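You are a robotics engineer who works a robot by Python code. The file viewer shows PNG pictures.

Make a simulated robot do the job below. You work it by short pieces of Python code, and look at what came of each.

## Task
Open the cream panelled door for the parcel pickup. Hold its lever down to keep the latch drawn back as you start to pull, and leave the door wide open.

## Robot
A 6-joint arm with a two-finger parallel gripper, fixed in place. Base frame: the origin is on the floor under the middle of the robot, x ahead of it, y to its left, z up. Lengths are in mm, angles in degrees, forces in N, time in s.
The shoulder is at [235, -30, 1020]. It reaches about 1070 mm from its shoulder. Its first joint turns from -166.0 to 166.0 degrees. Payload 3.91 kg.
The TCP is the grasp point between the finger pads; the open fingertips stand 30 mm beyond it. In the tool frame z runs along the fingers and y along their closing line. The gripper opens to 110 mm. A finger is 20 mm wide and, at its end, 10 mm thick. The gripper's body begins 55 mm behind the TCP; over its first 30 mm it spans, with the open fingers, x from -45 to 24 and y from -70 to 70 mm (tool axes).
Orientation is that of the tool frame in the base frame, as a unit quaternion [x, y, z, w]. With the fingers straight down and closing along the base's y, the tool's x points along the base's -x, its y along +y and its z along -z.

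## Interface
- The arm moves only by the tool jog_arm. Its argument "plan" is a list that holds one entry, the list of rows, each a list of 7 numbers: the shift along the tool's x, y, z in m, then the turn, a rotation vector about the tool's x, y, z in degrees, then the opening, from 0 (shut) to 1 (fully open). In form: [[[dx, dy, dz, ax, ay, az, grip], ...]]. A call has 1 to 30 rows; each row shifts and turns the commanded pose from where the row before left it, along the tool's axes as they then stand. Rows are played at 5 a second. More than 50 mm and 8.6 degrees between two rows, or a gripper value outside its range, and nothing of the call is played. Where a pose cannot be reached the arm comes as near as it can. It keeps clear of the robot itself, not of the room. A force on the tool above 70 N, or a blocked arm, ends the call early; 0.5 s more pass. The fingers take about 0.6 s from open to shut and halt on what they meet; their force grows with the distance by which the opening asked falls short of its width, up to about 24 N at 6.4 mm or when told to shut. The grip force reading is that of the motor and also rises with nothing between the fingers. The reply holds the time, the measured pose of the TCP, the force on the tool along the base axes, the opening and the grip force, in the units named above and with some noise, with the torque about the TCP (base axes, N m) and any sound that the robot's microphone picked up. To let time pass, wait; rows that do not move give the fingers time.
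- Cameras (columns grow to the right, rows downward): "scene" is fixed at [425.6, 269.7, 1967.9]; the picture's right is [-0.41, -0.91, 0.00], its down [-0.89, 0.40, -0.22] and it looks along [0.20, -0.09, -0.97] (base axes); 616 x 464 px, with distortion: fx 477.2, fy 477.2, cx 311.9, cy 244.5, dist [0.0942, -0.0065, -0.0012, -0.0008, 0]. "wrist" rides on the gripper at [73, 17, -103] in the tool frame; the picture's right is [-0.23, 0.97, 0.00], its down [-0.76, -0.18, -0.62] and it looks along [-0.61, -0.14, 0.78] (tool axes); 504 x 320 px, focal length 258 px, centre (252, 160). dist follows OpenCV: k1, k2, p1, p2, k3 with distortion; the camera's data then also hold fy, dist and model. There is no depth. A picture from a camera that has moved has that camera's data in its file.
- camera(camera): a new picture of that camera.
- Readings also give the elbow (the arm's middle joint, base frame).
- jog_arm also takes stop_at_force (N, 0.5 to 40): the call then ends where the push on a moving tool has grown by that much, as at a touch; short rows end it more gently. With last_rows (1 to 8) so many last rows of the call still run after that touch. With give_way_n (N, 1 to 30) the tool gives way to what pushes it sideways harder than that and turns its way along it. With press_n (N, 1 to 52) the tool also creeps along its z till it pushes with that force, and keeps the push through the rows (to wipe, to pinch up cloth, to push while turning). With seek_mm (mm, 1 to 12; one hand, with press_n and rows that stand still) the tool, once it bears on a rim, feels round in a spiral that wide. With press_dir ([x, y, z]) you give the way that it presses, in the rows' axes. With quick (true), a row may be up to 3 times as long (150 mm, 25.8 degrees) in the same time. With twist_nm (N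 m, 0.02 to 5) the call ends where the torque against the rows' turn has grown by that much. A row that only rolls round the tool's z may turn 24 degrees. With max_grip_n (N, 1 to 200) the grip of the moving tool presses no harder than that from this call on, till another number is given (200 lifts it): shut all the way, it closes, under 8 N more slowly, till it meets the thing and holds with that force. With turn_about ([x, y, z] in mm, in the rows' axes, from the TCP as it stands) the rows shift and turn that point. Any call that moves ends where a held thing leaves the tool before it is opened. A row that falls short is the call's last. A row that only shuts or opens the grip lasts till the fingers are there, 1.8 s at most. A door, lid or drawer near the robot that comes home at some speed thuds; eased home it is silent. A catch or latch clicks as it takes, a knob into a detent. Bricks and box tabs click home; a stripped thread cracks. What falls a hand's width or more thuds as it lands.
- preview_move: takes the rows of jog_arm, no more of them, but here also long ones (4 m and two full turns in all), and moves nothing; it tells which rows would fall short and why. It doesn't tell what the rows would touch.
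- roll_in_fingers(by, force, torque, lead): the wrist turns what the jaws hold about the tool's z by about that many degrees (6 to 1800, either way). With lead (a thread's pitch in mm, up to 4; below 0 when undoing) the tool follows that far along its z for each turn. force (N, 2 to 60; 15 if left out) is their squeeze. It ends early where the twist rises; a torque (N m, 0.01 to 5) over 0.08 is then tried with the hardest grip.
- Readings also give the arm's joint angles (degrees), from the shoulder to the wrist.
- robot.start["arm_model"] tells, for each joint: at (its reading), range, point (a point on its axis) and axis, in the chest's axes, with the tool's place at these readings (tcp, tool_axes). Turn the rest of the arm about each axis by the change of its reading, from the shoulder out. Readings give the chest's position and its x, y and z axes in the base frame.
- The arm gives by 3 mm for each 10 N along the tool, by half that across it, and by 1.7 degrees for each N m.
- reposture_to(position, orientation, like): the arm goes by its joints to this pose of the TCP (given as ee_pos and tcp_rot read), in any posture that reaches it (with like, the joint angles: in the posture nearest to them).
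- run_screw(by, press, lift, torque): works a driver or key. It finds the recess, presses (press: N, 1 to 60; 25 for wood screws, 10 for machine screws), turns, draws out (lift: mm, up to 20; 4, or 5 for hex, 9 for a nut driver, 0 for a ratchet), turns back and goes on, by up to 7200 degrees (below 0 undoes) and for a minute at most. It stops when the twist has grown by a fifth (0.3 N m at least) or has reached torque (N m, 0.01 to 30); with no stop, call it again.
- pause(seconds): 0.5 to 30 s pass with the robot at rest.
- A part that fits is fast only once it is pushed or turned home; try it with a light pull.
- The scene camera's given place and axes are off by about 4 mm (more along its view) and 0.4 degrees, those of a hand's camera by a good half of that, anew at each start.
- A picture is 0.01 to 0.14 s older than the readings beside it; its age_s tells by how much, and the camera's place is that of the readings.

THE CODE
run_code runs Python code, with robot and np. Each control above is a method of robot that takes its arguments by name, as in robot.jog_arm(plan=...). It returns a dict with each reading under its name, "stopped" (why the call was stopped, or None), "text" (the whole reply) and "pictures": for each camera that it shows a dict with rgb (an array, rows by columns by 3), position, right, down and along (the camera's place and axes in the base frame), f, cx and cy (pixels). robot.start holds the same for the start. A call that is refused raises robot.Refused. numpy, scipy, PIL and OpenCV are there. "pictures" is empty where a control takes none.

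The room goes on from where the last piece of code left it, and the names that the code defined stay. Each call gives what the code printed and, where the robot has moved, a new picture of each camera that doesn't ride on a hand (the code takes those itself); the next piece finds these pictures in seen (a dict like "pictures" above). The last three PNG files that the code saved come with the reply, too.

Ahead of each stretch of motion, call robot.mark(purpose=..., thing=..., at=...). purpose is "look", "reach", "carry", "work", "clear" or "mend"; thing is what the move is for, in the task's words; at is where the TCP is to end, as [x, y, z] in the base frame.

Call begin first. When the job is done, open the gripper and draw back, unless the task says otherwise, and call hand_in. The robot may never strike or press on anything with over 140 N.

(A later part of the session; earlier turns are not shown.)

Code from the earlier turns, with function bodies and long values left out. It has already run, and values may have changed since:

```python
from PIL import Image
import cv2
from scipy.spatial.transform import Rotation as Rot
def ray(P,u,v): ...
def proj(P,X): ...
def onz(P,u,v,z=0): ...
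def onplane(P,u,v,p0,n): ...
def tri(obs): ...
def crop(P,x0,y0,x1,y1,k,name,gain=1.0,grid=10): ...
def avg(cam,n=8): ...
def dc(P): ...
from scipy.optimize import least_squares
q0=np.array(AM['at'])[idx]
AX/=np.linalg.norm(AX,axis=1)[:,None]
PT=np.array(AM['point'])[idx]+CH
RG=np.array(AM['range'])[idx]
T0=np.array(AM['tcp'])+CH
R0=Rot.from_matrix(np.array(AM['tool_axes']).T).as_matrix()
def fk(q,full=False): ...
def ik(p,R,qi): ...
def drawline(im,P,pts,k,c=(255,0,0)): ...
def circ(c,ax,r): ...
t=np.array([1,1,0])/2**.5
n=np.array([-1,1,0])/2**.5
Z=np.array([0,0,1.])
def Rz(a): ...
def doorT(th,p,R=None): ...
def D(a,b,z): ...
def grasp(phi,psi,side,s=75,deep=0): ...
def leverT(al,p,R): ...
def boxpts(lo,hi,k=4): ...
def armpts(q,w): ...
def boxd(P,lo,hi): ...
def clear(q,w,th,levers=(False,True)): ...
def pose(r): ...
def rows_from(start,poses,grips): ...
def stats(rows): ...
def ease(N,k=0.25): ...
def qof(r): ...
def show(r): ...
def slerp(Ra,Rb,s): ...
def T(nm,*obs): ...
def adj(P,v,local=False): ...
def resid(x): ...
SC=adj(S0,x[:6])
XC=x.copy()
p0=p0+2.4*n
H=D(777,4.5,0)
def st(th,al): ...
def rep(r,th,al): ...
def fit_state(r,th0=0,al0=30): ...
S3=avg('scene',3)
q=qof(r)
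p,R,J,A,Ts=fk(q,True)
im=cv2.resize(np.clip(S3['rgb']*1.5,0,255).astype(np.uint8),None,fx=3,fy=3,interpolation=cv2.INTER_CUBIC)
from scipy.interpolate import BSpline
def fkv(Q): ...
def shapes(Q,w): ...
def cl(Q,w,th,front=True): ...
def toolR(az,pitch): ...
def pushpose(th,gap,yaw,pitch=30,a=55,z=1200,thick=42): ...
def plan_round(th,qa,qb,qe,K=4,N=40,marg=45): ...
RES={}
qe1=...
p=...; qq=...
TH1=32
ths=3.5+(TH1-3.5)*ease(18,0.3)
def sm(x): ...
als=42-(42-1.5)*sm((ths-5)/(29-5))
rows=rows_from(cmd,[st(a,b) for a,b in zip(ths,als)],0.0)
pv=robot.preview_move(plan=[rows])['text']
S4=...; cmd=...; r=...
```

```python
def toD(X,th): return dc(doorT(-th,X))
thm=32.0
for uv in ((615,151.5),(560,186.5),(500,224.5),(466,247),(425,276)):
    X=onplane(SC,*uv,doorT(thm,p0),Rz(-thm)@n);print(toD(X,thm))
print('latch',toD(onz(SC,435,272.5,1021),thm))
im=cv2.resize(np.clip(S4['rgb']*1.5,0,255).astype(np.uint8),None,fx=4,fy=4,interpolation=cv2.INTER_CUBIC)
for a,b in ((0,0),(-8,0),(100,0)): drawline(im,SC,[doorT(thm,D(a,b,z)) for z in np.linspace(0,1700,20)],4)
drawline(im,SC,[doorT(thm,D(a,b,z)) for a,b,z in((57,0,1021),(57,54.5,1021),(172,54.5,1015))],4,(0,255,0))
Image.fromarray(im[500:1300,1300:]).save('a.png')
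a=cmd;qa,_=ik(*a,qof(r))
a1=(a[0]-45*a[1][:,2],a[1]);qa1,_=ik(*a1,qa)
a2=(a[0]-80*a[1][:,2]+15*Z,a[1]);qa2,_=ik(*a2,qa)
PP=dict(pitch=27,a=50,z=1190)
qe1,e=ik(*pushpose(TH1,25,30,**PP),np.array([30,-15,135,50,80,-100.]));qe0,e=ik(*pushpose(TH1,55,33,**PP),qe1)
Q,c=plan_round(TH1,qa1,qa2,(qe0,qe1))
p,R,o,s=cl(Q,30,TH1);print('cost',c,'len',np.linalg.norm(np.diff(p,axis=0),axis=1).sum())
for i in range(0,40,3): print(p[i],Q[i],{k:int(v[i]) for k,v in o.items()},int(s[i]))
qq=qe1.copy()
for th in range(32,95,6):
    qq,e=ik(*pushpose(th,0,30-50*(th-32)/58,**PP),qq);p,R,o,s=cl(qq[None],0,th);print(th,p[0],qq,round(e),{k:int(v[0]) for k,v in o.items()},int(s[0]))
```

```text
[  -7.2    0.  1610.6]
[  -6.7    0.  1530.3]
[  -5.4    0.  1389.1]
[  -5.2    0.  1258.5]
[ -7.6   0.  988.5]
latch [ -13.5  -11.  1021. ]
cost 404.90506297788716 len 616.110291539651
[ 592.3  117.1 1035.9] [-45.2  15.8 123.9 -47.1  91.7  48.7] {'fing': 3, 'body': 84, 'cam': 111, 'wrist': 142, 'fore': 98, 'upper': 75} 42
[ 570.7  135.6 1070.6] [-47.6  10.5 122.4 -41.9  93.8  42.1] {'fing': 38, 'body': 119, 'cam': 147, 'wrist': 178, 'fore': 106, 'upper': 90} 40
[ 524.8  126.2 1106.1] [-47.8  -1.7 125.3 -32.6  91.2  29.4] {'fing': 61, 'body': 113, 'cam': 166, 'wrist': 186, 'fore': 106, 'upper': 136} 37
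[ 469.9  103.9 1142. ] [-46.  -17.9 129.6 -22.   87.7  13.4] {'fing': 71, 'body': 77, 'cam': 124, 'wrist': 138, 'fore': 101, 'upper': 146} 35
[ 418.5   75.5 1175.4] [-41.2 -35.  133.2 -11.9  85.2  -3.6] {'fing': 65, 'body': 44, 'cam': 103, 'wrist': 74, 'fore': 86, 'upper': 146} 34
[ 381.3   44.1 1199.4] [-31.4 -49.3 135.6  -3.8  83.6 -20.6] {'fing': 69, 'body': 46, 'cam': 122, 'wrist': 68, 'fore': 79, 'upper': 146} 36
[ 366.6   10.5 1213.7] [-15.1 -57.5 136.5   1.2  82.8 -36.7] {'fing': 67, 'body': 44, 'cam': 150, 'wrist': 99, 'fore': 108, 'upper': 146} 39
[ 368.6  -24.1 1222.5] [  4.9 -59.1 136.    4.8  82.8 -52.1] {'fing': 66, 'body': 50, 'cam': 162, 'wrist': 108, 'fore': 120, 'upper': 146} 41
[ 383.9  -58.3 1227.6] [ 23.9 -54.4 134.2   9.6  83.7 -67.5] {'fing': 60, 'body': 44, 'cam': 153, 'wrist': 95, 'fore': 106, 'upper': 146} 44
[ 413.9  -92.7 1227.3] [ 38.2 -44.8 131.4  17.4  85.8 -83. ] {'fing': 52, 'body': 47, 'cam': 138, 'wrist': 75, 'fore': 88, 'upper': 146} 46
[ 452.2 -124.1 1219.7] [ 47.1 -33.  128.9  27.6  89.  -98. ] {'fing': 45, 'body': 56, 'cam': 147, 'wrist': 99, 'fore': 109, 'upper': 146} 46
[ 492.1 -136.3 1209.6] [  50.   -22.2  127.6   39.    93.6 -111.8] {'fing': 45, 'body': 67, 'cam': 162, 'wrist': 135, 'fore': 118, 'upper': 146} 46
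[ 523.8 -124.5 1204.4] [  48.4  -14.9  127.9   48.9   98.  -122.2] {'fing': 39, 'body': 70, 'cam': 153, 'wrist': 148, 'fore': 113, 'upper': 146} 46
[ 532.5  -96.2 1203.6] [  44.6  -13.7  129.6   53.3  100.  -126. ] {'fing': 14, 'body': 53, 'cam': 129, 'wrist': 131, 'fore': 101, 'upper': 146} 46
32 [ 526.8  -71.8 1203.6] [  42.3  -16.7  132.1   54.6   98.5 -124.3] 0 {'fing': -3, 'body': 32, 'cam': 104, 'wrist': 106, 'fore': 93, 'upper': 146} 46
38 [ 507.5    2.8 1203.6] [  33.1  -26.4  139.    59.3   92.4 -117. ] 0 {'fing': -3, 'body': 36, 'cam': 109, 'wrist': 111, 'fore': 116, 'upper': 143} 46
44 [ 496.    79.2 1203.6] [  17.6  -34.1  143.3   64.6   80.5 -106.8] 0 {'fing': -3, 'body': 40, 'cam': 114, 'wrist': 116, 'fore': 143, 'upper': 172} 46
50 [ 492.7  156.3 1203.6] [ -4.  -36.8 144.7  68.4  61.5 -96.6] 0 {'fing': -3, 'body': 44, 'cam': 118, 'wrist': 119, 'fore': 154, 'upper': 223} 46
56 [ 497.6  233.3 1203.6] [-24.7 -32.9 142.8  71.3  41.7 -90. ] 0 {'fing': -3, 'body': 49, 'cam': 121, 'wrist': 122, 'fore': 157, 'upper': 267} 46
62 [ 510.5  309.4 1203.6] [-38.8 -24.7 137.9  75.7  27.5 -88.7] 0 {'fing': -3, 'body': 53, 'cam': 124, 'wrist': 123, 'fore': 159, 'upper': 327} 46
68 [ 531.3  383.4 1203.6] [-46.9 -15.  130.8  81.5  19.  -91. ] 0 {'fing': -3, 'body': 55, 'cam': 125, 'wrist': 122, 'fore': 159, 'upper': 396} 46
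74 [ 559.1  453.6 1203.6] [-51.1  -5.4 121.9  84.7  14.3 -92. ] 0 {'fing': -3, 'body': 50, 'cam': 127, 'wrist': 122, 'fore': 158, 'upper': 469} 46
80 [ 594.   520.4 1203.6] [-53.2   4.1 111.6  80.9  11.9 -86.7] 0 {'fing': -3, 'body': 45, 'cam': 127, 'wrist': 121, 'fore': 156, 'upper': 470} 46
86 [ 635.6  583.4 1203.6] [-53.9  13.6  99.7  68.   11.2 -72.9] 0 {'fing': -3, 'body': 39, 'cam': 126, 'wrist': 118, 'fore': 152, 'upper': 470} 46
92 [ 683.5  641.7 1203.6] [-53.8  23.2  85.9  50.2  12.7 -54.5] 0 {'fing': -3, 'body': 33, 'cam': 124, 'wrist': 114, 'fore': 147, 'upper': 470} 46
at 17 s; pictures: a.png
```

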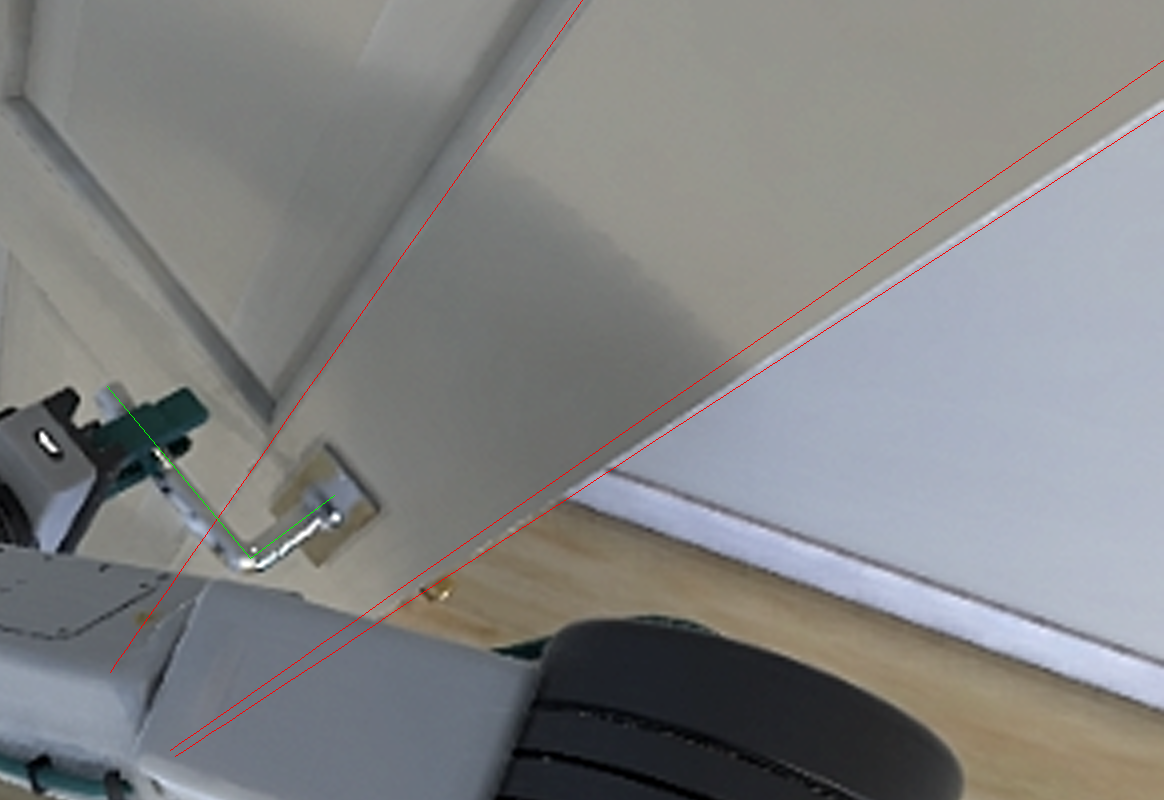

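```python
from scipy.ndimage import gaussian_filter1d
from scipy.interpolate import CubicSpline
lead=[ik(cmd[0]-d*cmd[1][:,2],cmd[1],qa)[0] for d in (0,15,30)]
QQ=np.vstack([lead,Q])
def retime(QQ,N,k=0.15):
    p,R,_,_=fkv(QQ)
    d=np.r_[0,np.cumsum(np.linalg.norm(np.diff(p,axis=0),axis=1))]
    Qf=CubicSpline(d,QQ)(np.linspace(0,d[-1],400));p,R,_,_=fkv(Qf)
    dp=np.linalg.norm(np.diff(p,axis=0),axis=1);dr=np.degrees((Rot.from_matrix(R[1:])*Rot.from_matrix(R[:-1]).inv()).magnitude());dq=np.abs(np.diff(Qf,axis=0)).max(1)
    c=((dp/36)**4+(dr/8)**4+(dq/13)**4)**.25;c=np.r_[0,np.cumsum(gaussian_filter1d(c,8))]
    u=np.interp(ease(N,k)*c[-1],c,np.arange(400))
    return np.array([np.interp(u,np.arange(400),Qf[:,j]) for j in range(6)]).T,c[-1]
Qr,tot=retime(QQ,28);print(tot)
p,R,o,s=cl(Qr,40,TH1)
dist=np.linalg.norm(p-cmd[0],axis=1)
gr=[0.36*(1-sm((i-7)/10)) for i in range(28)]
rowsR=rows_from(cmd,[cmd]+list(zip(p,R)),[0.36]+gr);print(stats(rowsR))
for i in range(28): print(i,p[i],Qr[i],round(gr[i],2),{k:int(v[i]) for k,v in o.items()},int(s[i]))
pv=robot.preview_move(plan=[rowsR])['text'];print(pv)
PR=(p.copy(),R.copy())
```

```text
26.087598850034297
(29, array([ 0. ,  7. , 19.9, 29.4, 32.2, 29.3, 27.6, 26.9, 26.7, 26.7, 26.6, 26.5, 26.5, 26.8, 27. , 25.4, 23.4, 23.9, 27. , 30.6, 29.8, 26.4, 22.4,
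       19.3, 17.8, 17.4, 16.9, 14.3,  5.6]), array([0. , 0. , 0. , 0.4, 5.3, 7.4, 7.6, 7.6, 7.6, 7.6, 7.6, 7.6, 7.5, 7.3, 6.4, 4.6, 3.9, 3.3, 2.6, 4.6, 6.4, 7.3, 7.8, 8.2, 8.4, 8.3, 6.8, 3.4,
       0.7]))
0 [ 597.6   83.  1019.9] [-41.6  15.5 127.4 -49.9  87.9  49.6] 0.36 {'fing': -8, 'body': 46, 'cam': 74, 'wrist': 105, 'fore': 87, 'upper': 66} 44
1 [ 594.8  100.8 1028.5] [-43.5  15.6 125.6 -48.4  89.9  49.1] 0.36 {'fing': 0, 'body': 66, 'cam': 93, 'wrist': 124, 'fore': 93, 'upper': 71} 43
2 [ 590.   125.2 1044.3] [-46.   15.3 122.9 -46.3  92.9  47.8] 0.36 {'fing': 16, 'body': 95, 'cam': 122, 'wrist': 153, 'fore': 101, 'upper': 78} 41
3 [ 572.2  135.5 1069.1] [-47.5  10.9 122.3 -42.2  93.8  42.5] 0.36 {'fing': 39, 'body': 118, 'cam': 146, 'wrist': 177, 'fore': 106, 'upper': 89} 40
4 [ 550.1  133.5 1088.2] [-48.    5.2 123.5 -37.7  92.9  36.4] 0.36 {'fing': 50, 'body': 126, 'cam': 161, 'wrist': 191, 'fore': 107, 'upper': 106} 38
5 [ 528.2  127.4 1103.9] [-47.9  -0.8 125.1 -33.3  91.5  30.3] 0.36 {'fing': 60, 'body': 115, 'cam': 168, 'wrist': 188, 'fore': 106, 'upper': 132} 37
6 [ 506.7  119.5 1118. ] [-47.5  -6.9 126.8 -29.1  90.   24.2] 0.36 {'fing': 70, 'body': 102, 'cam': 152, 'wrist': 172, 'fore': 105, 'upper': 146} 36
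7 [ 485.5  110.8 1131.8] [-46.8 -13.2 128.4 -25.   88.6  18.1] 0.36 {'fing': 69, 'body': 88, 'cam': 135, 'wrist': 153, 'fore': 103, 'upper': 146} 35
8 [ 464.7  101.4 1145.5] [-45.7 -19.6 130.  -21.   87.4  11.8] 0.35 {'fing': 66, 'body': 74, 'cam': 121, 'wrist': 133, 'fore': 100, 'upper': 146} 35
9 [ 444.2   90.9 1158.9] [-44.2 -26.2 131.4 -17.   86.3   5.4] 0.32 {'fing': 63, 'body': 60, 'cam': 111, 'wrist': 110, 'fore': 95, 'upper': 146} 35
10 [ 424.3   79.2 1171.8] [-42.  -33.  132.8 -13.1  85.4  -1.5] 0.28 {'fing': 60, 'body': 47, 'cam': 103, 'wrist': 81, 'fore': 88, 'upper': 146} 34
11 [ 404.9   65.9 1184. ] [-38.8 -39.9 134.1  -9.1  84.6  -8.9] 0.23 {'fing': 60, 'body': 44, 'cam': 105, 'wrist': 62, 'fore': 78, 'upper': 146} 35
12 [ 386.7   50.1 1195.7] [-33.7 -47.  135.3  -5.1  83.8 -17.4] 0.18 {'fing': 64, 'body': 46, 'cam': 116, 'wrist': 63, 'fore': 76, 'upper': 146} 35
13 [ 372.3   30.  1206.5] [-25.2 -53.7 136.2  -1.3  83.1 -27.6] 0.13 {'fing': 65, 'body': 46, 'cam': 135, 'wrist': 85, 'fore': 92, 'upper': 146} 37
14 [ 366.2    6.8 1214.8] [-13.  -58.  136.6   1.6  82.7 -38.4] 0.08 {'fing': 62, 'body': 44, 'cam': 152, 'wrist': 101, 'fore': 111, 'upper': 146} 39
15 [ 367.   -15.9 1220.7] [  0.1 -59.3 136.3   3.9  82.7 -48.5] 0.04 {'fing': 63, 'body': 49, 'cam': 161, 'wrist': 108, 'fore': 120, 'upper': 146} 41
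16 [ 373.2  -38.5 1225.1] [ 13.2 -57.8 135.4   6.5  83.  -58.5] 0.01 {'fing': 63, 'body': 49, 'cam': 160, 'wrist': 104, 'fore': 116, 'upper': 146} 42
17 [ 386.4  -61.9 1227.9] [ 25.6 -53.6 133.9  10.3  83.9 -69.1] 0.0 {'fing': 57, 'body': 44, 'cam': 151, 'wrist': 93, 'fore': 103, 'upper': 146} 44
18 [ 406.4  -85.1 1228. ] [ 35.5 -47.2 132.   15.5  85.2 -79.6] 0.0 {'fing': 53, 'body': 47, 'cam': 140, 'wrist': 78, 'fore': 89, 'upper': 146} 46
19 [ 427.8 -105.6 1225.2] [ 42.2 -40.4 130.4  21.   86.9 -88.8] 0.0 {'fing': 53, 'body': 52, 'cam': 138, 'wrist': 79, 'fore': 93, 'upper': 146} 46
20 [ 448.3 -121.5 1220.6] [ 46.5 -34.2 129.1  26.5  88.7 -96.6] 0.0 {'fing': 46, 'body': 54, 'cam': 145, 'wrist': 96, 'fore': 107, 'upper': 146} 46
21 [ 467.5 -131.9 1215.6] [  48.9  -28.6  128.2   31.8   90.6 -103.5] 0.0 {'fing': 43, 'body': 63, 'cam': 154, 'wrist': 114, 'fore': 114, 'upper': 146} 46
22 [ 485.8 -136.1 1211. ] [  49.9  -23.8  127.7   37.1   92.8 -109.7] 0.0 {'fing': 42, 'body': 66, 'cam': 161, 'wrist': 130, 'fore': 118, 'upper': 146} 46
23 [ 503.2 -135.  1207.4] [  49.9  -19.5  127.5   42.3   95.  -115.5] 0.0 {'fing': 42, 'body': 69, 'cam': 162, 'wrist': 142, 'fore': 118, 'upper': 146} 46
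24 [ 519.1 -128.3 1205. ] [  48.9  -15.9  127.7   47.3   97.3 -120.6] 0.0 {'fing': 39, 'body': 71, 'cam': 157, 'wrist': 147, 'fore': 115, 'upper': 146} 46
25 [ 530.3 -115.8 1203.9] [  47.1  -13.6  128.4   51.3   99.1 -124.5] 0.0 {'fing': 29, 'body': 66, 'cam': 146, 'wrist': 145, 'fore': 109, 'upper': 146} 46
26 [ 533.3 -101.8 1203.7] [  45.3  -13.3  129.2   53.1   99.9 -126. ] 0.0 {'fing': 17, 'body': 57, 'cam': 134, 'wrist': 136, 'fore': 103, 'upper': 146} 46
27 [ 532.5  -96.2 1203.6] [  44.6  -13.7  129.6   53.3  100.  -126. ] 0.0 {'fing': 11, 'body': 53, 'cam': 129, 'wrist': 131, 'fore': 101, 'upper': 146} 46
every row is in reach
at 17 s; pictures: scene
```

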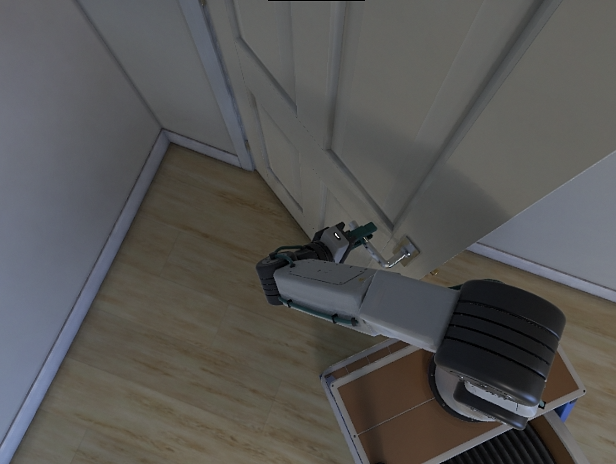

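```python
robot.mark(purpose='clear',thing='lever of the cream panelled door',at=[float(v) for v in cmd[0]])
r=robot.jog_arm(plan=[rowsR[:1]]);print(r['text'])
def door_angle(P,uv):   # door angle from a pixel on its free front edge
    return least_squares(lambda x:[toD(onplane(P,*uv,doorT(x[0],p0),Rz(-x[0])@n),x[0])[0]+6],[32.]).x[0]
Sa=robot.camera(camera='scene')['pictures']['scene']
def edge_row(S,u=590):
    c=S['rgb'][100:230,u-1:u+2].astype(float).mean((1,2));g=np.diff(gaussian_filter1d(c,1));return 100+np.argmax(g)+.5
e0,e1=edge_row(S4),edge_row(Sa);print(e0,e1,door_angle(SC,(590,e0)),door_angle(SC,(590,e1)))
if abs(e1-e0)<=3 and r['gripper_width']>33 and np.linalg.norm(r['contact_force'])<4:
    robot.mark(purpose='reach',thing='back face of the cream panelled door',at=[float(v) for v in PR[0][-1]])
    r=robot.jog_arm(plan=[rowsR[1:]]);print(r['text']);cmd=(PR[0][-1],PR[1][-1])
    print(pose(r)[0]-cmd[0],Rot.from_matrix(pose(r)[1]@cmd[1].T).as_rotvec(degrees=True))
W5=avg('wrist',3);S5=avg('scene',4);print(edge_row(S5),door_angle(SC,(590,edge_row(S5))))
crop(W5,0,0,504,320,2,'a.png',1.6,20);crop(S5,0,0,616,464,2,'b.png',1.5,20)
```

```text
clock: 18.4
ee_pos: [596.0, 77.7, 1014.7]
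tcp_rot: [-0.133, 0.828, -0.544, -0.003]
contact_force: [0.5, -0.2, 0.4]
mean force: [-0.14, -0.31, 0.16]
moment: [0.0, -0.05, 0.01]
gripper_width: 39.8
gripper_force: 0.1
joint angles: [-41.4, 16.0, 0.0, 128.2, -50.4, 87.6, 51.0]
elbow: [356.5, 74.2, 1420.6]
joints allow a turn about the tool's z of: [120.0, -220.0]
chest position: [234.8, 0.5, 1019.9]
chest axes: [[1.0, 0.0, -0.0001], [0.0, 1.0, -0.0001], [0.0001, 0.0001, 1.0]]
heard: thud
165.5 165.5 31.725320689296506 31.725320689296506
clock: 24.6
ee_pos: [531.1, -91.7, 1200.2]
tcp_rot: [-0.509, 0.685, 0.305, 0.422]
contact_force: [0.1, -0.9, -0.6]
moment: [0.04, 0.01, 0.02]
gripper_width: 0.0
gripper_force: 16.4
joint angles: [44.4, -14.6, 0.0, 130.7, 53.4, 99.2, -126.4]
elbow: [184.2, 17.4, 1443.2]
joints allow a turn about the tool's z of: [290.0, -40.0]
chest position: [234.9, 0.3, 1019.9]
chest axes: [[1.0, 0.0, -0.0002], [0.0, 1.0, 0.0001], [0.0002, -0.0001, 1.0]]
[-1.4  4.5 -3.4] [-0.4 -0.6 -0.2]
206.5 42.04823584621814
at 25 s; pictures: scene, a.png, b.png
```

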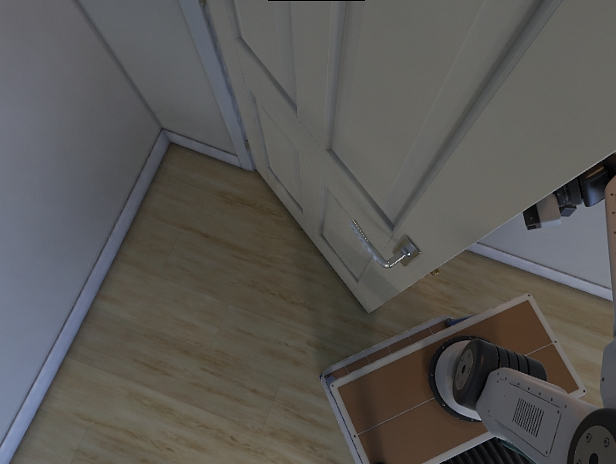

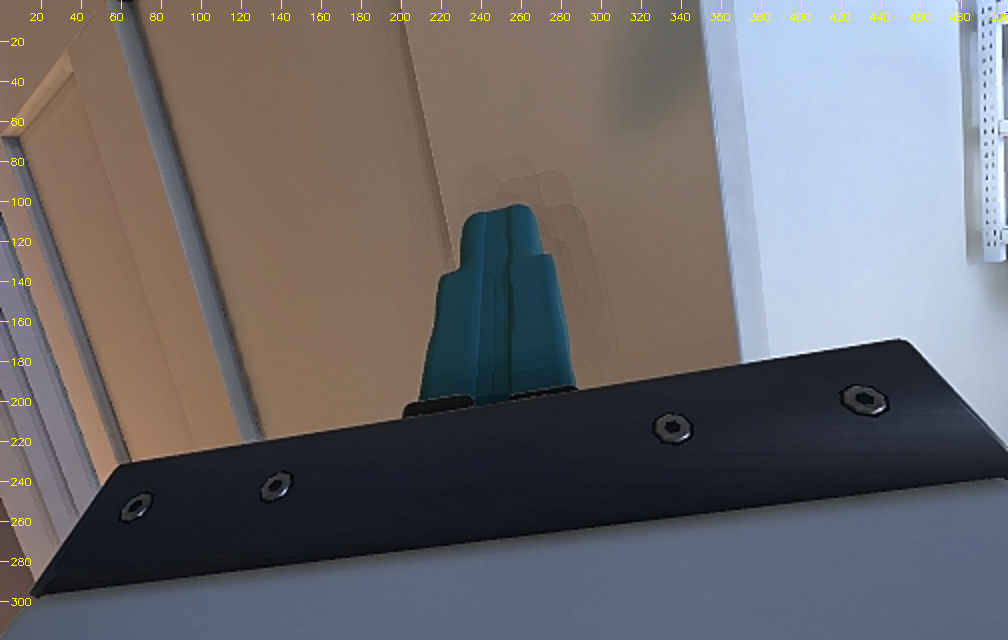

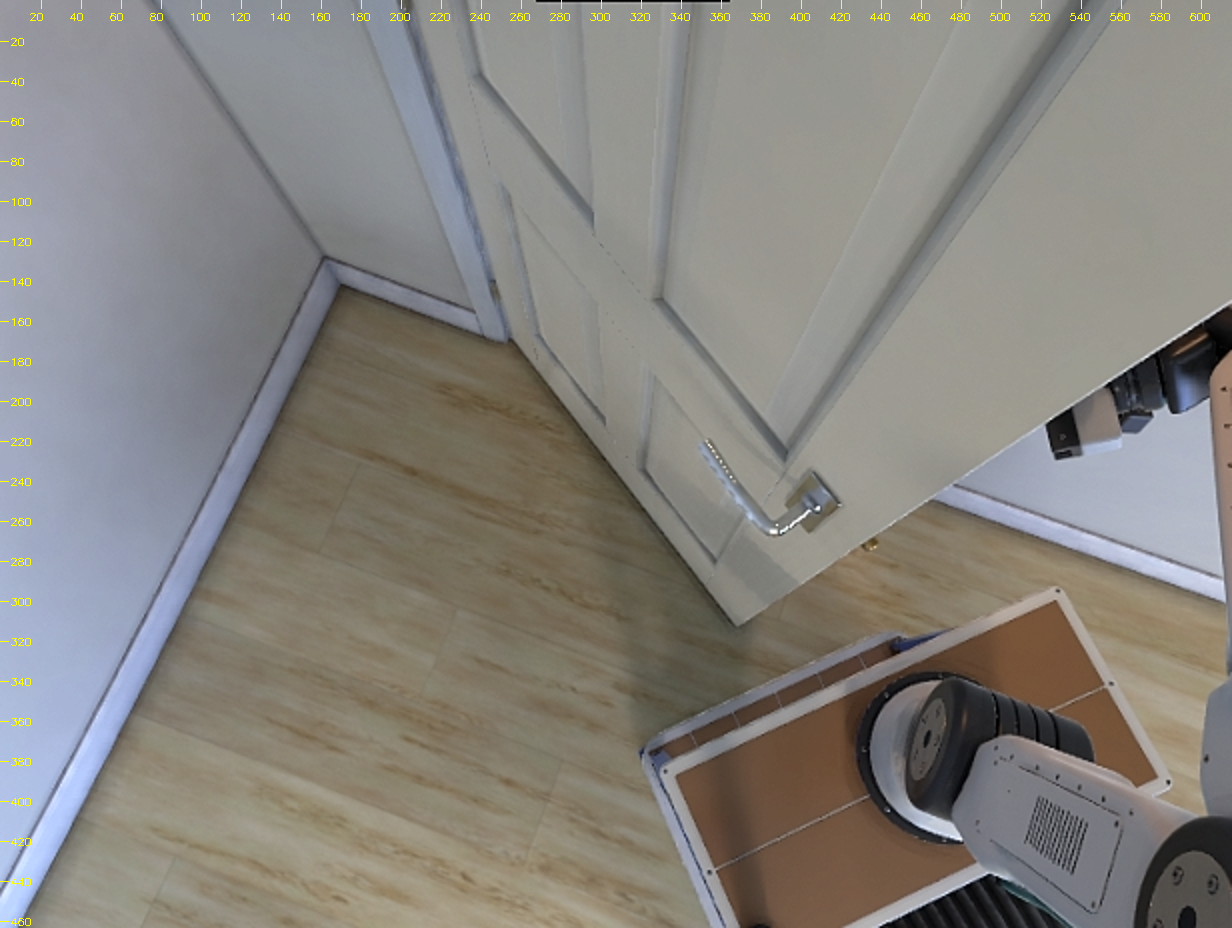

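```python
WC=adj(W5,XC[6:12]);thm=31.9
rr=Rz(-thm)
for uv in ((351,5),(361,90),(371,178),(367,5),(375,90),(384,174)):
    print(uv,toD(onplane(WC,*uv,doorT(thm,D(-6,0,0)),rr@t),thm))
for uv in ((203,5),(226,130)):
    print('stile',toD(onplane(WC,*uv,doorT(thm,D(100,0,0)),rr@t),thm))
wall=np.array([1507.,469,0])
for uv in ((492,2),(497,128),(483,100)):
    o_,w_=ray(WC,*uv);X=onplane(WC,*uv,wall+15*t,t);print(w_.round(2)*100,X,'dist from hinge',np.linalg.norm((X-H)[:2]))
print(onz(SC,369,312.5,8),toD(onz(SC,369,312.5,8),thm))
im=cv2.resize(np.clip(S5['rgb']*1.5,0,255).astype(np.uint8),None,fx=2,fy=2,interpolation=cv2.INTER_CUBIC)
for z in (0,500,1020): drawline(im,SC,[doorT(a,D(-8,0,z)) for a in range(0,112,3)],2)
drawline(im,SC,[doorT(90,D(a,0,z)) for a,z in((777,0),(-6,0),(-6,1100))],2,(0,255,0))
Image.fromarray(im).save('a.png')
crop(W5,330,0,504,200,5,'b.png',1.0,20)
```

```text
(351, 5) [  -6.   -48.8 1141.3]
(361, 90) [  -6.   -47.8 1182.2]
(371, 178) [  -6.   -47.4 1230.4]
(367, 5) [  -6.   -12.2 1134.4]
(375, 90) [  -6.   -13.9 1184. ]
(384, 174) [  -6.   -12.5 1239.2]
stile [ 100.   -36.  1098.8]
stile [ 100.   -39.9 1192.6]
[-32.  93. -15.] [-440.4 2437.6  747.8] dist from hinge 2815.6798185747534
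[-33.  93.  18.] [-466.1 2463.3 1692.2] dist from hinge 2851.6054343001315
[-31.  95.  10.] [-342.9 2340.1 1439.3] dist from hinge 2679.3971058006323
[469.9 -12.6   8. ] [-5.5 -2.3  8. ]
at 25 s; pictures: a.png, b.png
```

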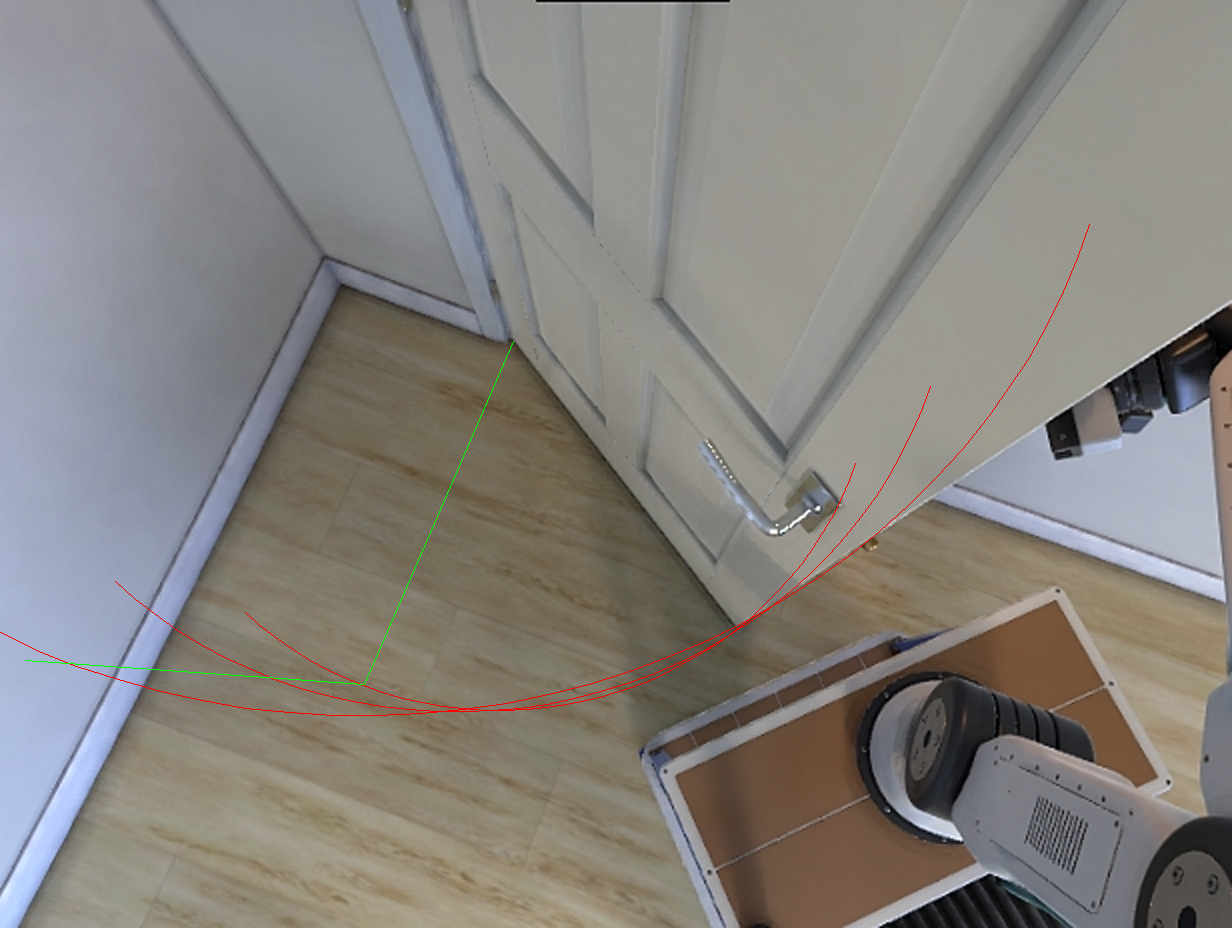

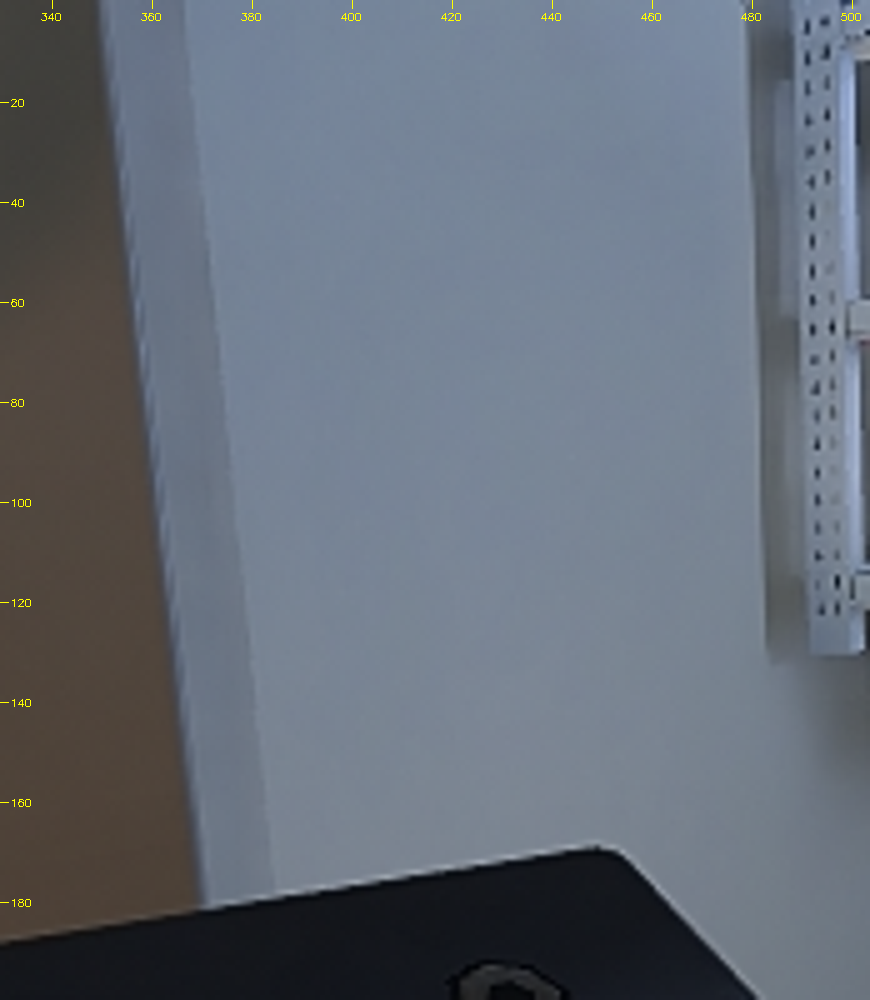

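```python
cmd=(pose(r)[0]+np.array([0.8,0,0]),pose(r)[1])
def pp(th,gap=0):
    s=np.clip((th-32)/58,0,1)
    return pushpose(th,gap,30-52*s,pitch=27+5*s,a=50,z=1187,thick=40)
gap0=(pp(32)[0]-cmd[0])@(Rz(-32)@n);print('gap',gap0,pp(32,gap0)[0]-cmd[0])
v=np.array([4,7,8,8,10,14,18,22,25,27,28,28,28,28,27,25,22,19,15,11,7,3.]);sarr=np.cumsum(v)-gap0
poses=[pp(32,-s) if s<0 else pp(32+np.degrees(s/728)) for s in sarr]
TH2=32+np.degrees(sarr[-1]/728);print(TH2)
rows=rows_from(cmd,poses,0.0);print(stats(rows))
qq=qof(r);mins=[]
for P,s in zip(poses,sarr):
    qq,e=ik(*P,qq);_,_,o,sf=cl(qq[None],0,32+max(0,np.degrees(s/728)));mins.append(min(v_[0] for k,v_ in o.items() if k!='fing'))
print(np.array(mins),qq)
pv=robot.preview_move(plan=[rows])['text'];print(pv)
if 'every row is in reach' in pv and min(mins)>20:
    robot.mark(purpose='work',thing='cream panelled door, swung wide open',at=[float(v) for v in poses[-1][0]])
    r=robot.jog_arm(plan=[rows]);print(r['text']);cmd=poses[-1]
    print(pose(r)[0]-cmd[0],Rot.from_matrix(pose(r)[1]@cmd[1].T).as_rotvec(degrees=True))
    W6=avg('wrist',2);S6=avg('scene',2)
    crop(W6,0,0,504,320,2,'a.png',1.4,20);crop(S6,0,0,616,464,2,'b.png',1.5,20)
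```

```text
gap 22.519141221294465 [-0.5 -0.1  0.4]
60.44962580052797
(22, array([ 4. ,  7. ,  8. ,  8. , 10.1, 14.2, 18.2, 22.3, 25.3, 27.3, 28.4, 28.4, 28.4, 28.4, 27.4, 25.3, 22.3, 19.3, 15.2, 11.2,  7.1,  3. ]), array([0.7, 0. , 0. , 0. , 0.1, 0.1, 0.2, 0.2, 0.3, 0.3, 0.3, 0.3, 0.3, 0.3, 0.3, 0.3, 0.2, 0.2, 0.2, 0.1, 0.1, 0. ]))
[45.8 39.9 33.7 31.5 31.8 32.4 33.1 34.1 35.2 36.4 37.7 39.  40.4 41.7 43.1 44.3 45.4 46.4 47.1 47.7 48.1 48.2] [-36.  -26.2 138.   68.9  31.5 -84.1]
every row is in reach
clock: 29.2
ee_pos: [503.8, 291.4, 1201.0]
tcp_rot: [-0.495, 0.71, 0.289, 0.409]
contact_force: [-0.3, 0.4, 0.1]
moment: [-0.03, -0.01, -0.02]
gripper_width: 0.0
gripper_force: 17.0
joint angles: [-36.3, -26.5, 0.0, 138.2, 67.8, 31.6, -82.5]
elbow: [108.9, -124.0, 1420.1]
joints allow a turn about the tool's z of: [250.0, -90.0]
chest position: [234.8, 0.4, 1019.9]
chest axes: [[1.0, 0.0, -0.0001], [0.0, 1.0, 0.0], [0.0001, 0.0, 1.0]]
[-3.7 -0.6 -0.8] [-0.3  0.4 -0.1]
at 29 s; pictures: scene, a.png, b.png
```

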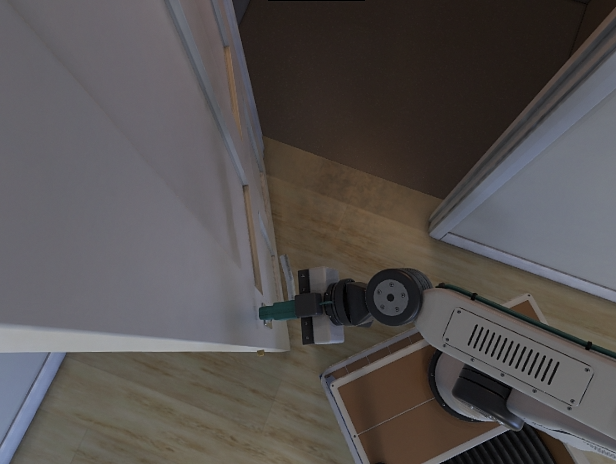

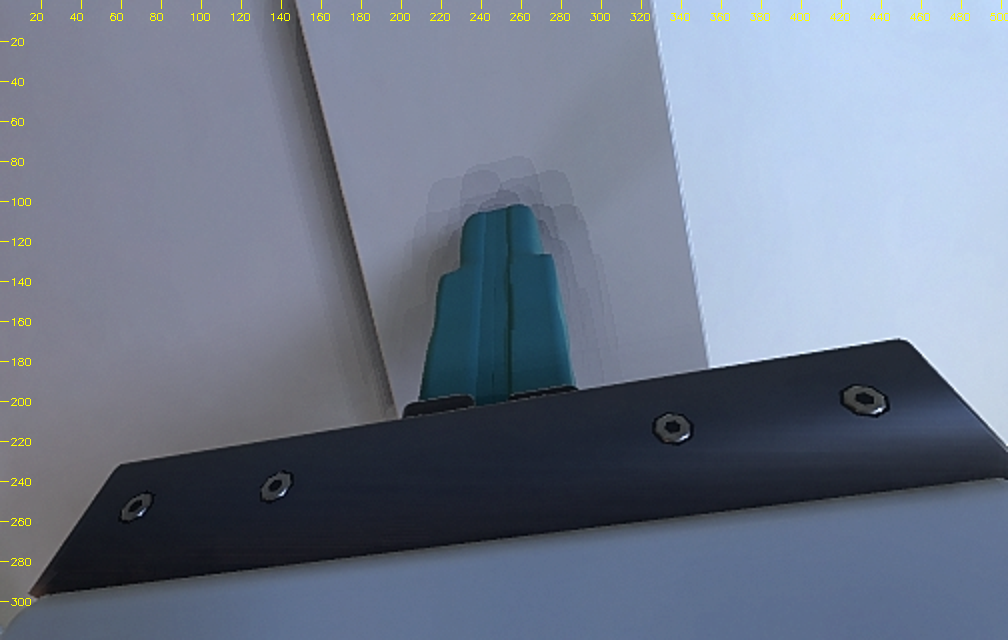

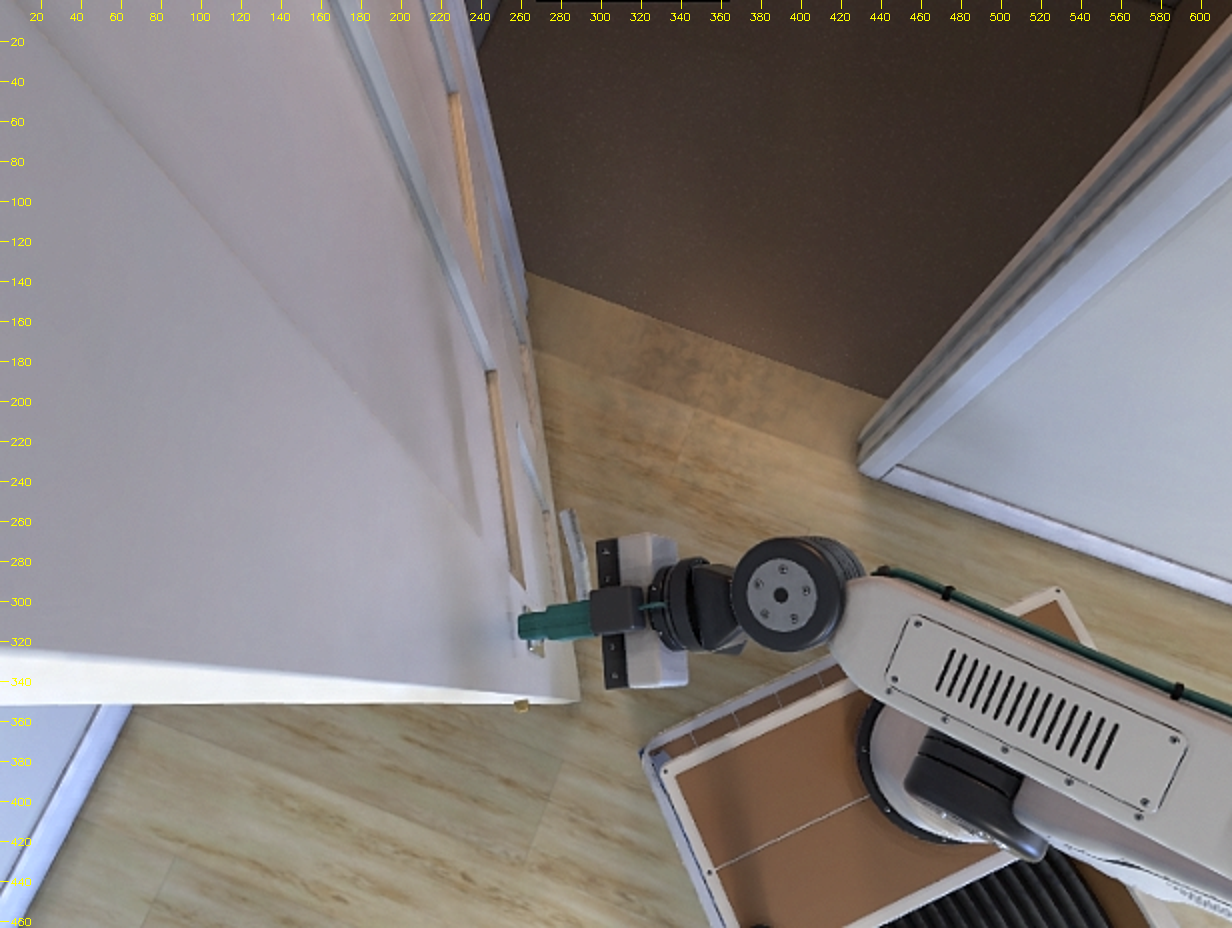

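```python
def ang_back(uv):
    X=onz(SC,*uv,8);c=D(-6,-40,8)
    return np.degrees(np.arctan2(*(c-H)[[1,0]])-np.arctan2(*(X-H)[[1,0]]))%360,np.linalg.norm((X-H)[:2])
print(ang_back((289,350.5)))
TH3=90
v=np.array([4,9,14,19,23,26,28,28,28,28,27,25,23,20,17,14,11,8,5,2.5]);ths=TH2+(TH3-TH2)*np.cumsum(v)/v.sum()
poses=[pp(a) for a in ths]
rows=rows_from(cmd,poses,0.0);print(stats(rows))
qq=qof(r);mins=[]
for P,a in zip(poses,ths):
    qq,e=ik(*P,qq);_,_,o,sf=cl(qq[None],0,a);mins.append(min(v_[0] for k,v_ in o.items() if k!='fing'))
print(np.array(mins),qq)
pv=robot.preview_move(plan=[rows])['text'];print(pv)
if 'every row is in reach' in pv and min(mins)>20:
    robot.mark(purpose='work',thing='cream panelled door, swung wide open',at=[float(v) for v in poses[-1][0]])
    r=robot.jog_arm(plan=[rows]);print(r['text']);cmd=poses[-1]
    print(pose(r)[0]-cmd[0],Rot.from_matrix(pose(r)[1]@cmd[1].T).as_rotvec(degrees=True))
    W7=avg('wrist',2);S7=avg('scene',2)
    crop(W7,0,0,504,320,2,'a.png',1.4,20);crop(S7,0,0,616,464,2,'b.png',1.5,20)
```

```text
(np.float64(60.99736315308684), np.float64(784.8456663861521))
(20, array([ 4.2,  9.5, 14.8, 20.1, 24.2, 26.9, 28.9, 29. , 29. , 29. , 27.9, 25.9, 23.8, 20.7, 17.6, 14.5, 11.4,  8.3,  5.2,  2.6]), array([0. , 0.1, 0.2, 0.2, 0.3, 0.3, 0.3, 0.3, 0.3, 0.3, 0.3, 0.3, 0.3, 0.2, 0.2, 0.2, 0.1, 0.1, 0.1, 0. ]))
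[48.4 48.9 49.6 50.6 50.6 48.6 46.4 44.1 41.7 39.3 36.9 34.6 32.5 30.6 29.  27.7 26.6 25.9 25.4 25.2] [-53.4  21.1  87.1  38.9  18.5 -44.7]
every row is in reach
clock: 33.7
ee_pos: [665.6, 622.5, 1200.8]
tcp_rot: [-0.484, 0.73, 0.268, 0.402]
contact_force: [-0.5, 0.9, -0.5]
moment: [-0.02, -0.02, -0.03]
gripper_width: 0.0
gripper_force: 16.4
joint angles: [-53.6, 20.8, 0.0, 87.8, 39.2, 18.3, -44.9]
elbow: [346.6, 124.0, 1409.6]
joints allow a turn about the tool's z of: [220.0, -130.0]
chest position: [234.8, 0.5, 1019.9]
chest axes: [[1.0, 0.0, -0.0001], [0.0, 1.0, -0.0001], [0.0001, 0.0001, 1.0]]
[-3.3 -1.9 -2.1] [-0.2  0.2  0.2]
at 34 s; pictures: scene, a.png, b.png
```

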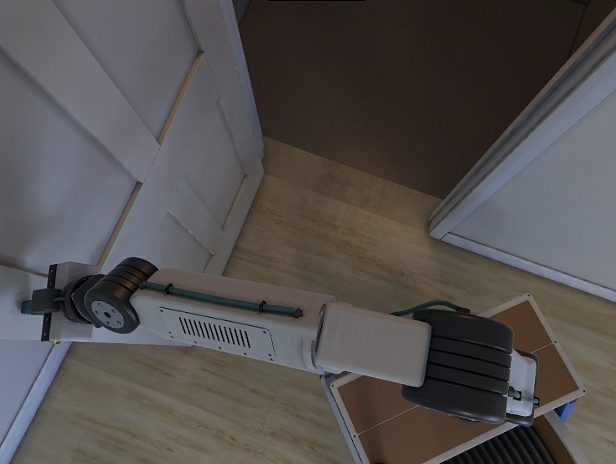

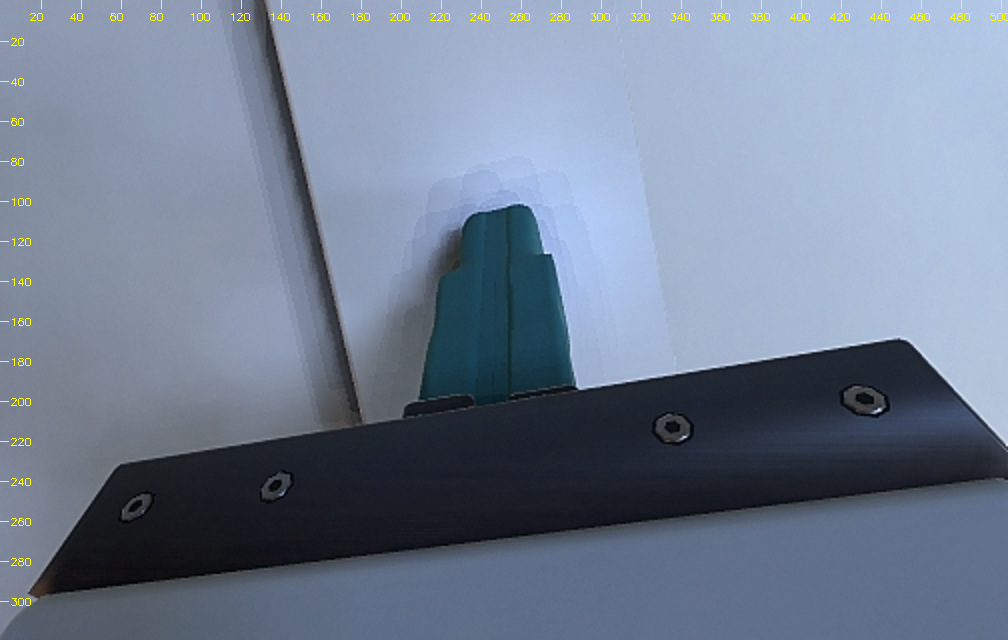

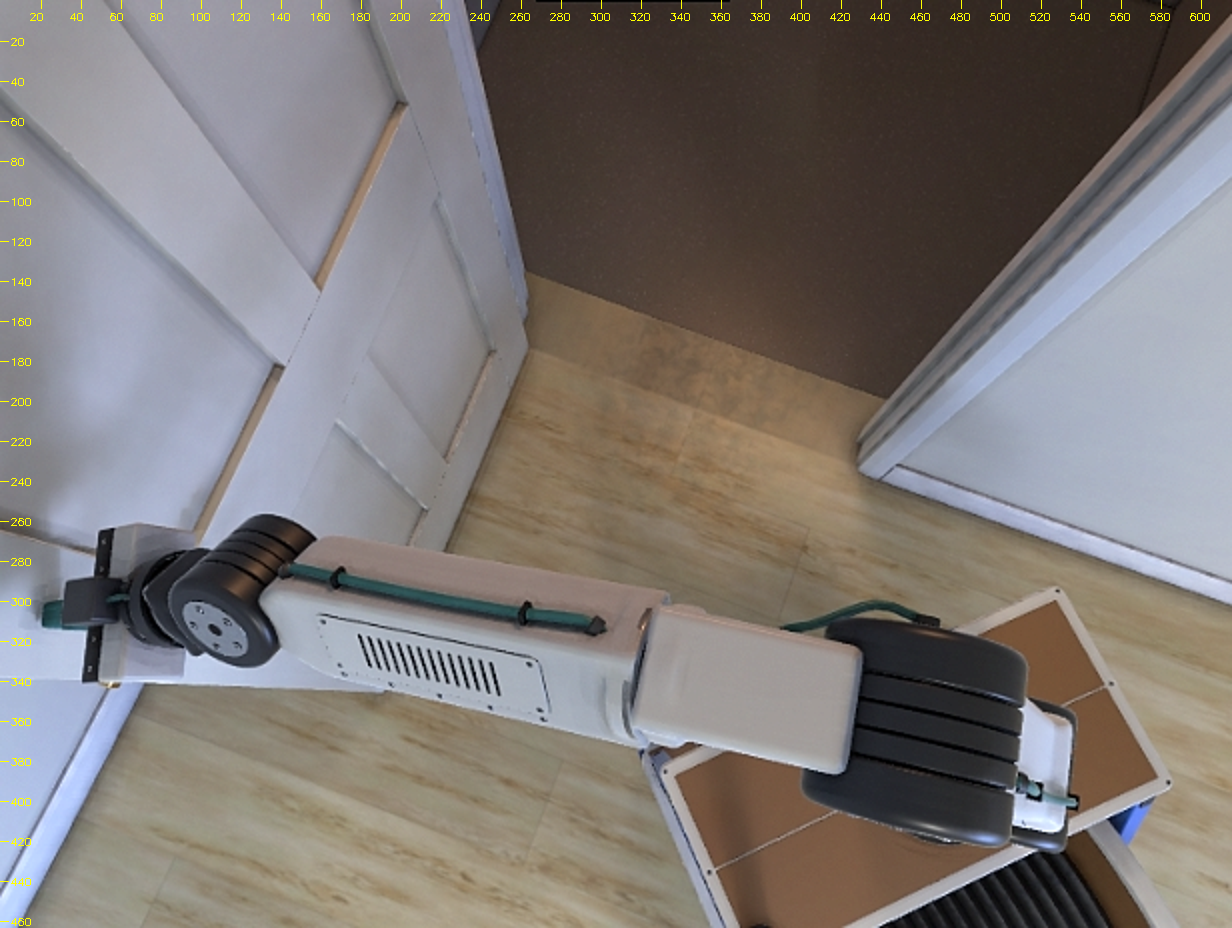

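```python
goal=(np.array([480.,350,1215]),toolR(64,45))
ss=ease(12,0.35)
poses=[(cmd[0]+(goal[0]-cmd[0])*s,slerp(cmd[1],goal[1],s)) for s in ss]
gr=[float(sm((s-0.12)/0.7)) for s in ss]
rows=rows_from(cmd,poses,gr);print(stats(rows))
qq=qof(r);mins=[]
for P,g in zip(poses,gr):
    qq,e=ik(*P,qq);_,_,o,sf=cl(qq[None],g*110,90.3);mins.append(min(v_[0] for v_ in o.values()))
print(np.array(mins),qq)
pv=robot.preview_move(plan=[rows])['text'];print(pv)
if 'every row is in reach' in pv:
    robot.mark(purpose='clear',thing='cream panelled door',at=[float(v) for v in goal[0]])
    r=robot.jog_arm(plan=[rows]);print(r['text']);cmd=poses[-1]
    W8=avg('wrist',2);S8=avg('scene',3)
    crop(W8,0,0,504,320,2,'a.png',1.4,20);crop(S8,0,0,616,464,2,'b.png',1.5,20)
```

```text
(12, array([ 6.9, 19.8, 29.9, 35.9, 37.1, 37.1, 37.1, 37.1, 35.9, 29.9, 19.8,  6.9]), array([0.3, 0.8, 1.2, 1.4, 1.5, 1.5, 1.5, 1.5, 1.4, 1.2, 0.8, 0.3]))
[  5.1  24.6  53.7  86.8 119.6 151.7 184.3 218.2 252.5 275.8 291.8 297.5] [-53.9 -21.2 126.8  14.1  30.6 -19.4]
every row is in reach
clock: 36.5
ee_pos: [478.7, 349.4, 1215.2]
tcp_rot: [-0.491, 0.784, 0.2, 0.322]
contact_force: [0.8, 0.2, 0.1]
moment: [0.02, -0.03, 0.0]
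gripper_width: 109.6
gripper_force: 0.1
joint angles: [-54.2, -21.3, 0.0, 126.7, 13.6, 31.0, -18.9]
elbow: [165.3, -125.0, 1437.1]
joints allow a turn about the tool's z of: [190.0, -150.0]
chest position: [234.8, 0.4, 1019.9]
chest axes: [[1.0, 0.0, -0.0001], [0.0, 1.0, 0.0], [0.0001, 0.0, 1.0]]
at 37 s; pictures: scene, a.png, b.png
```

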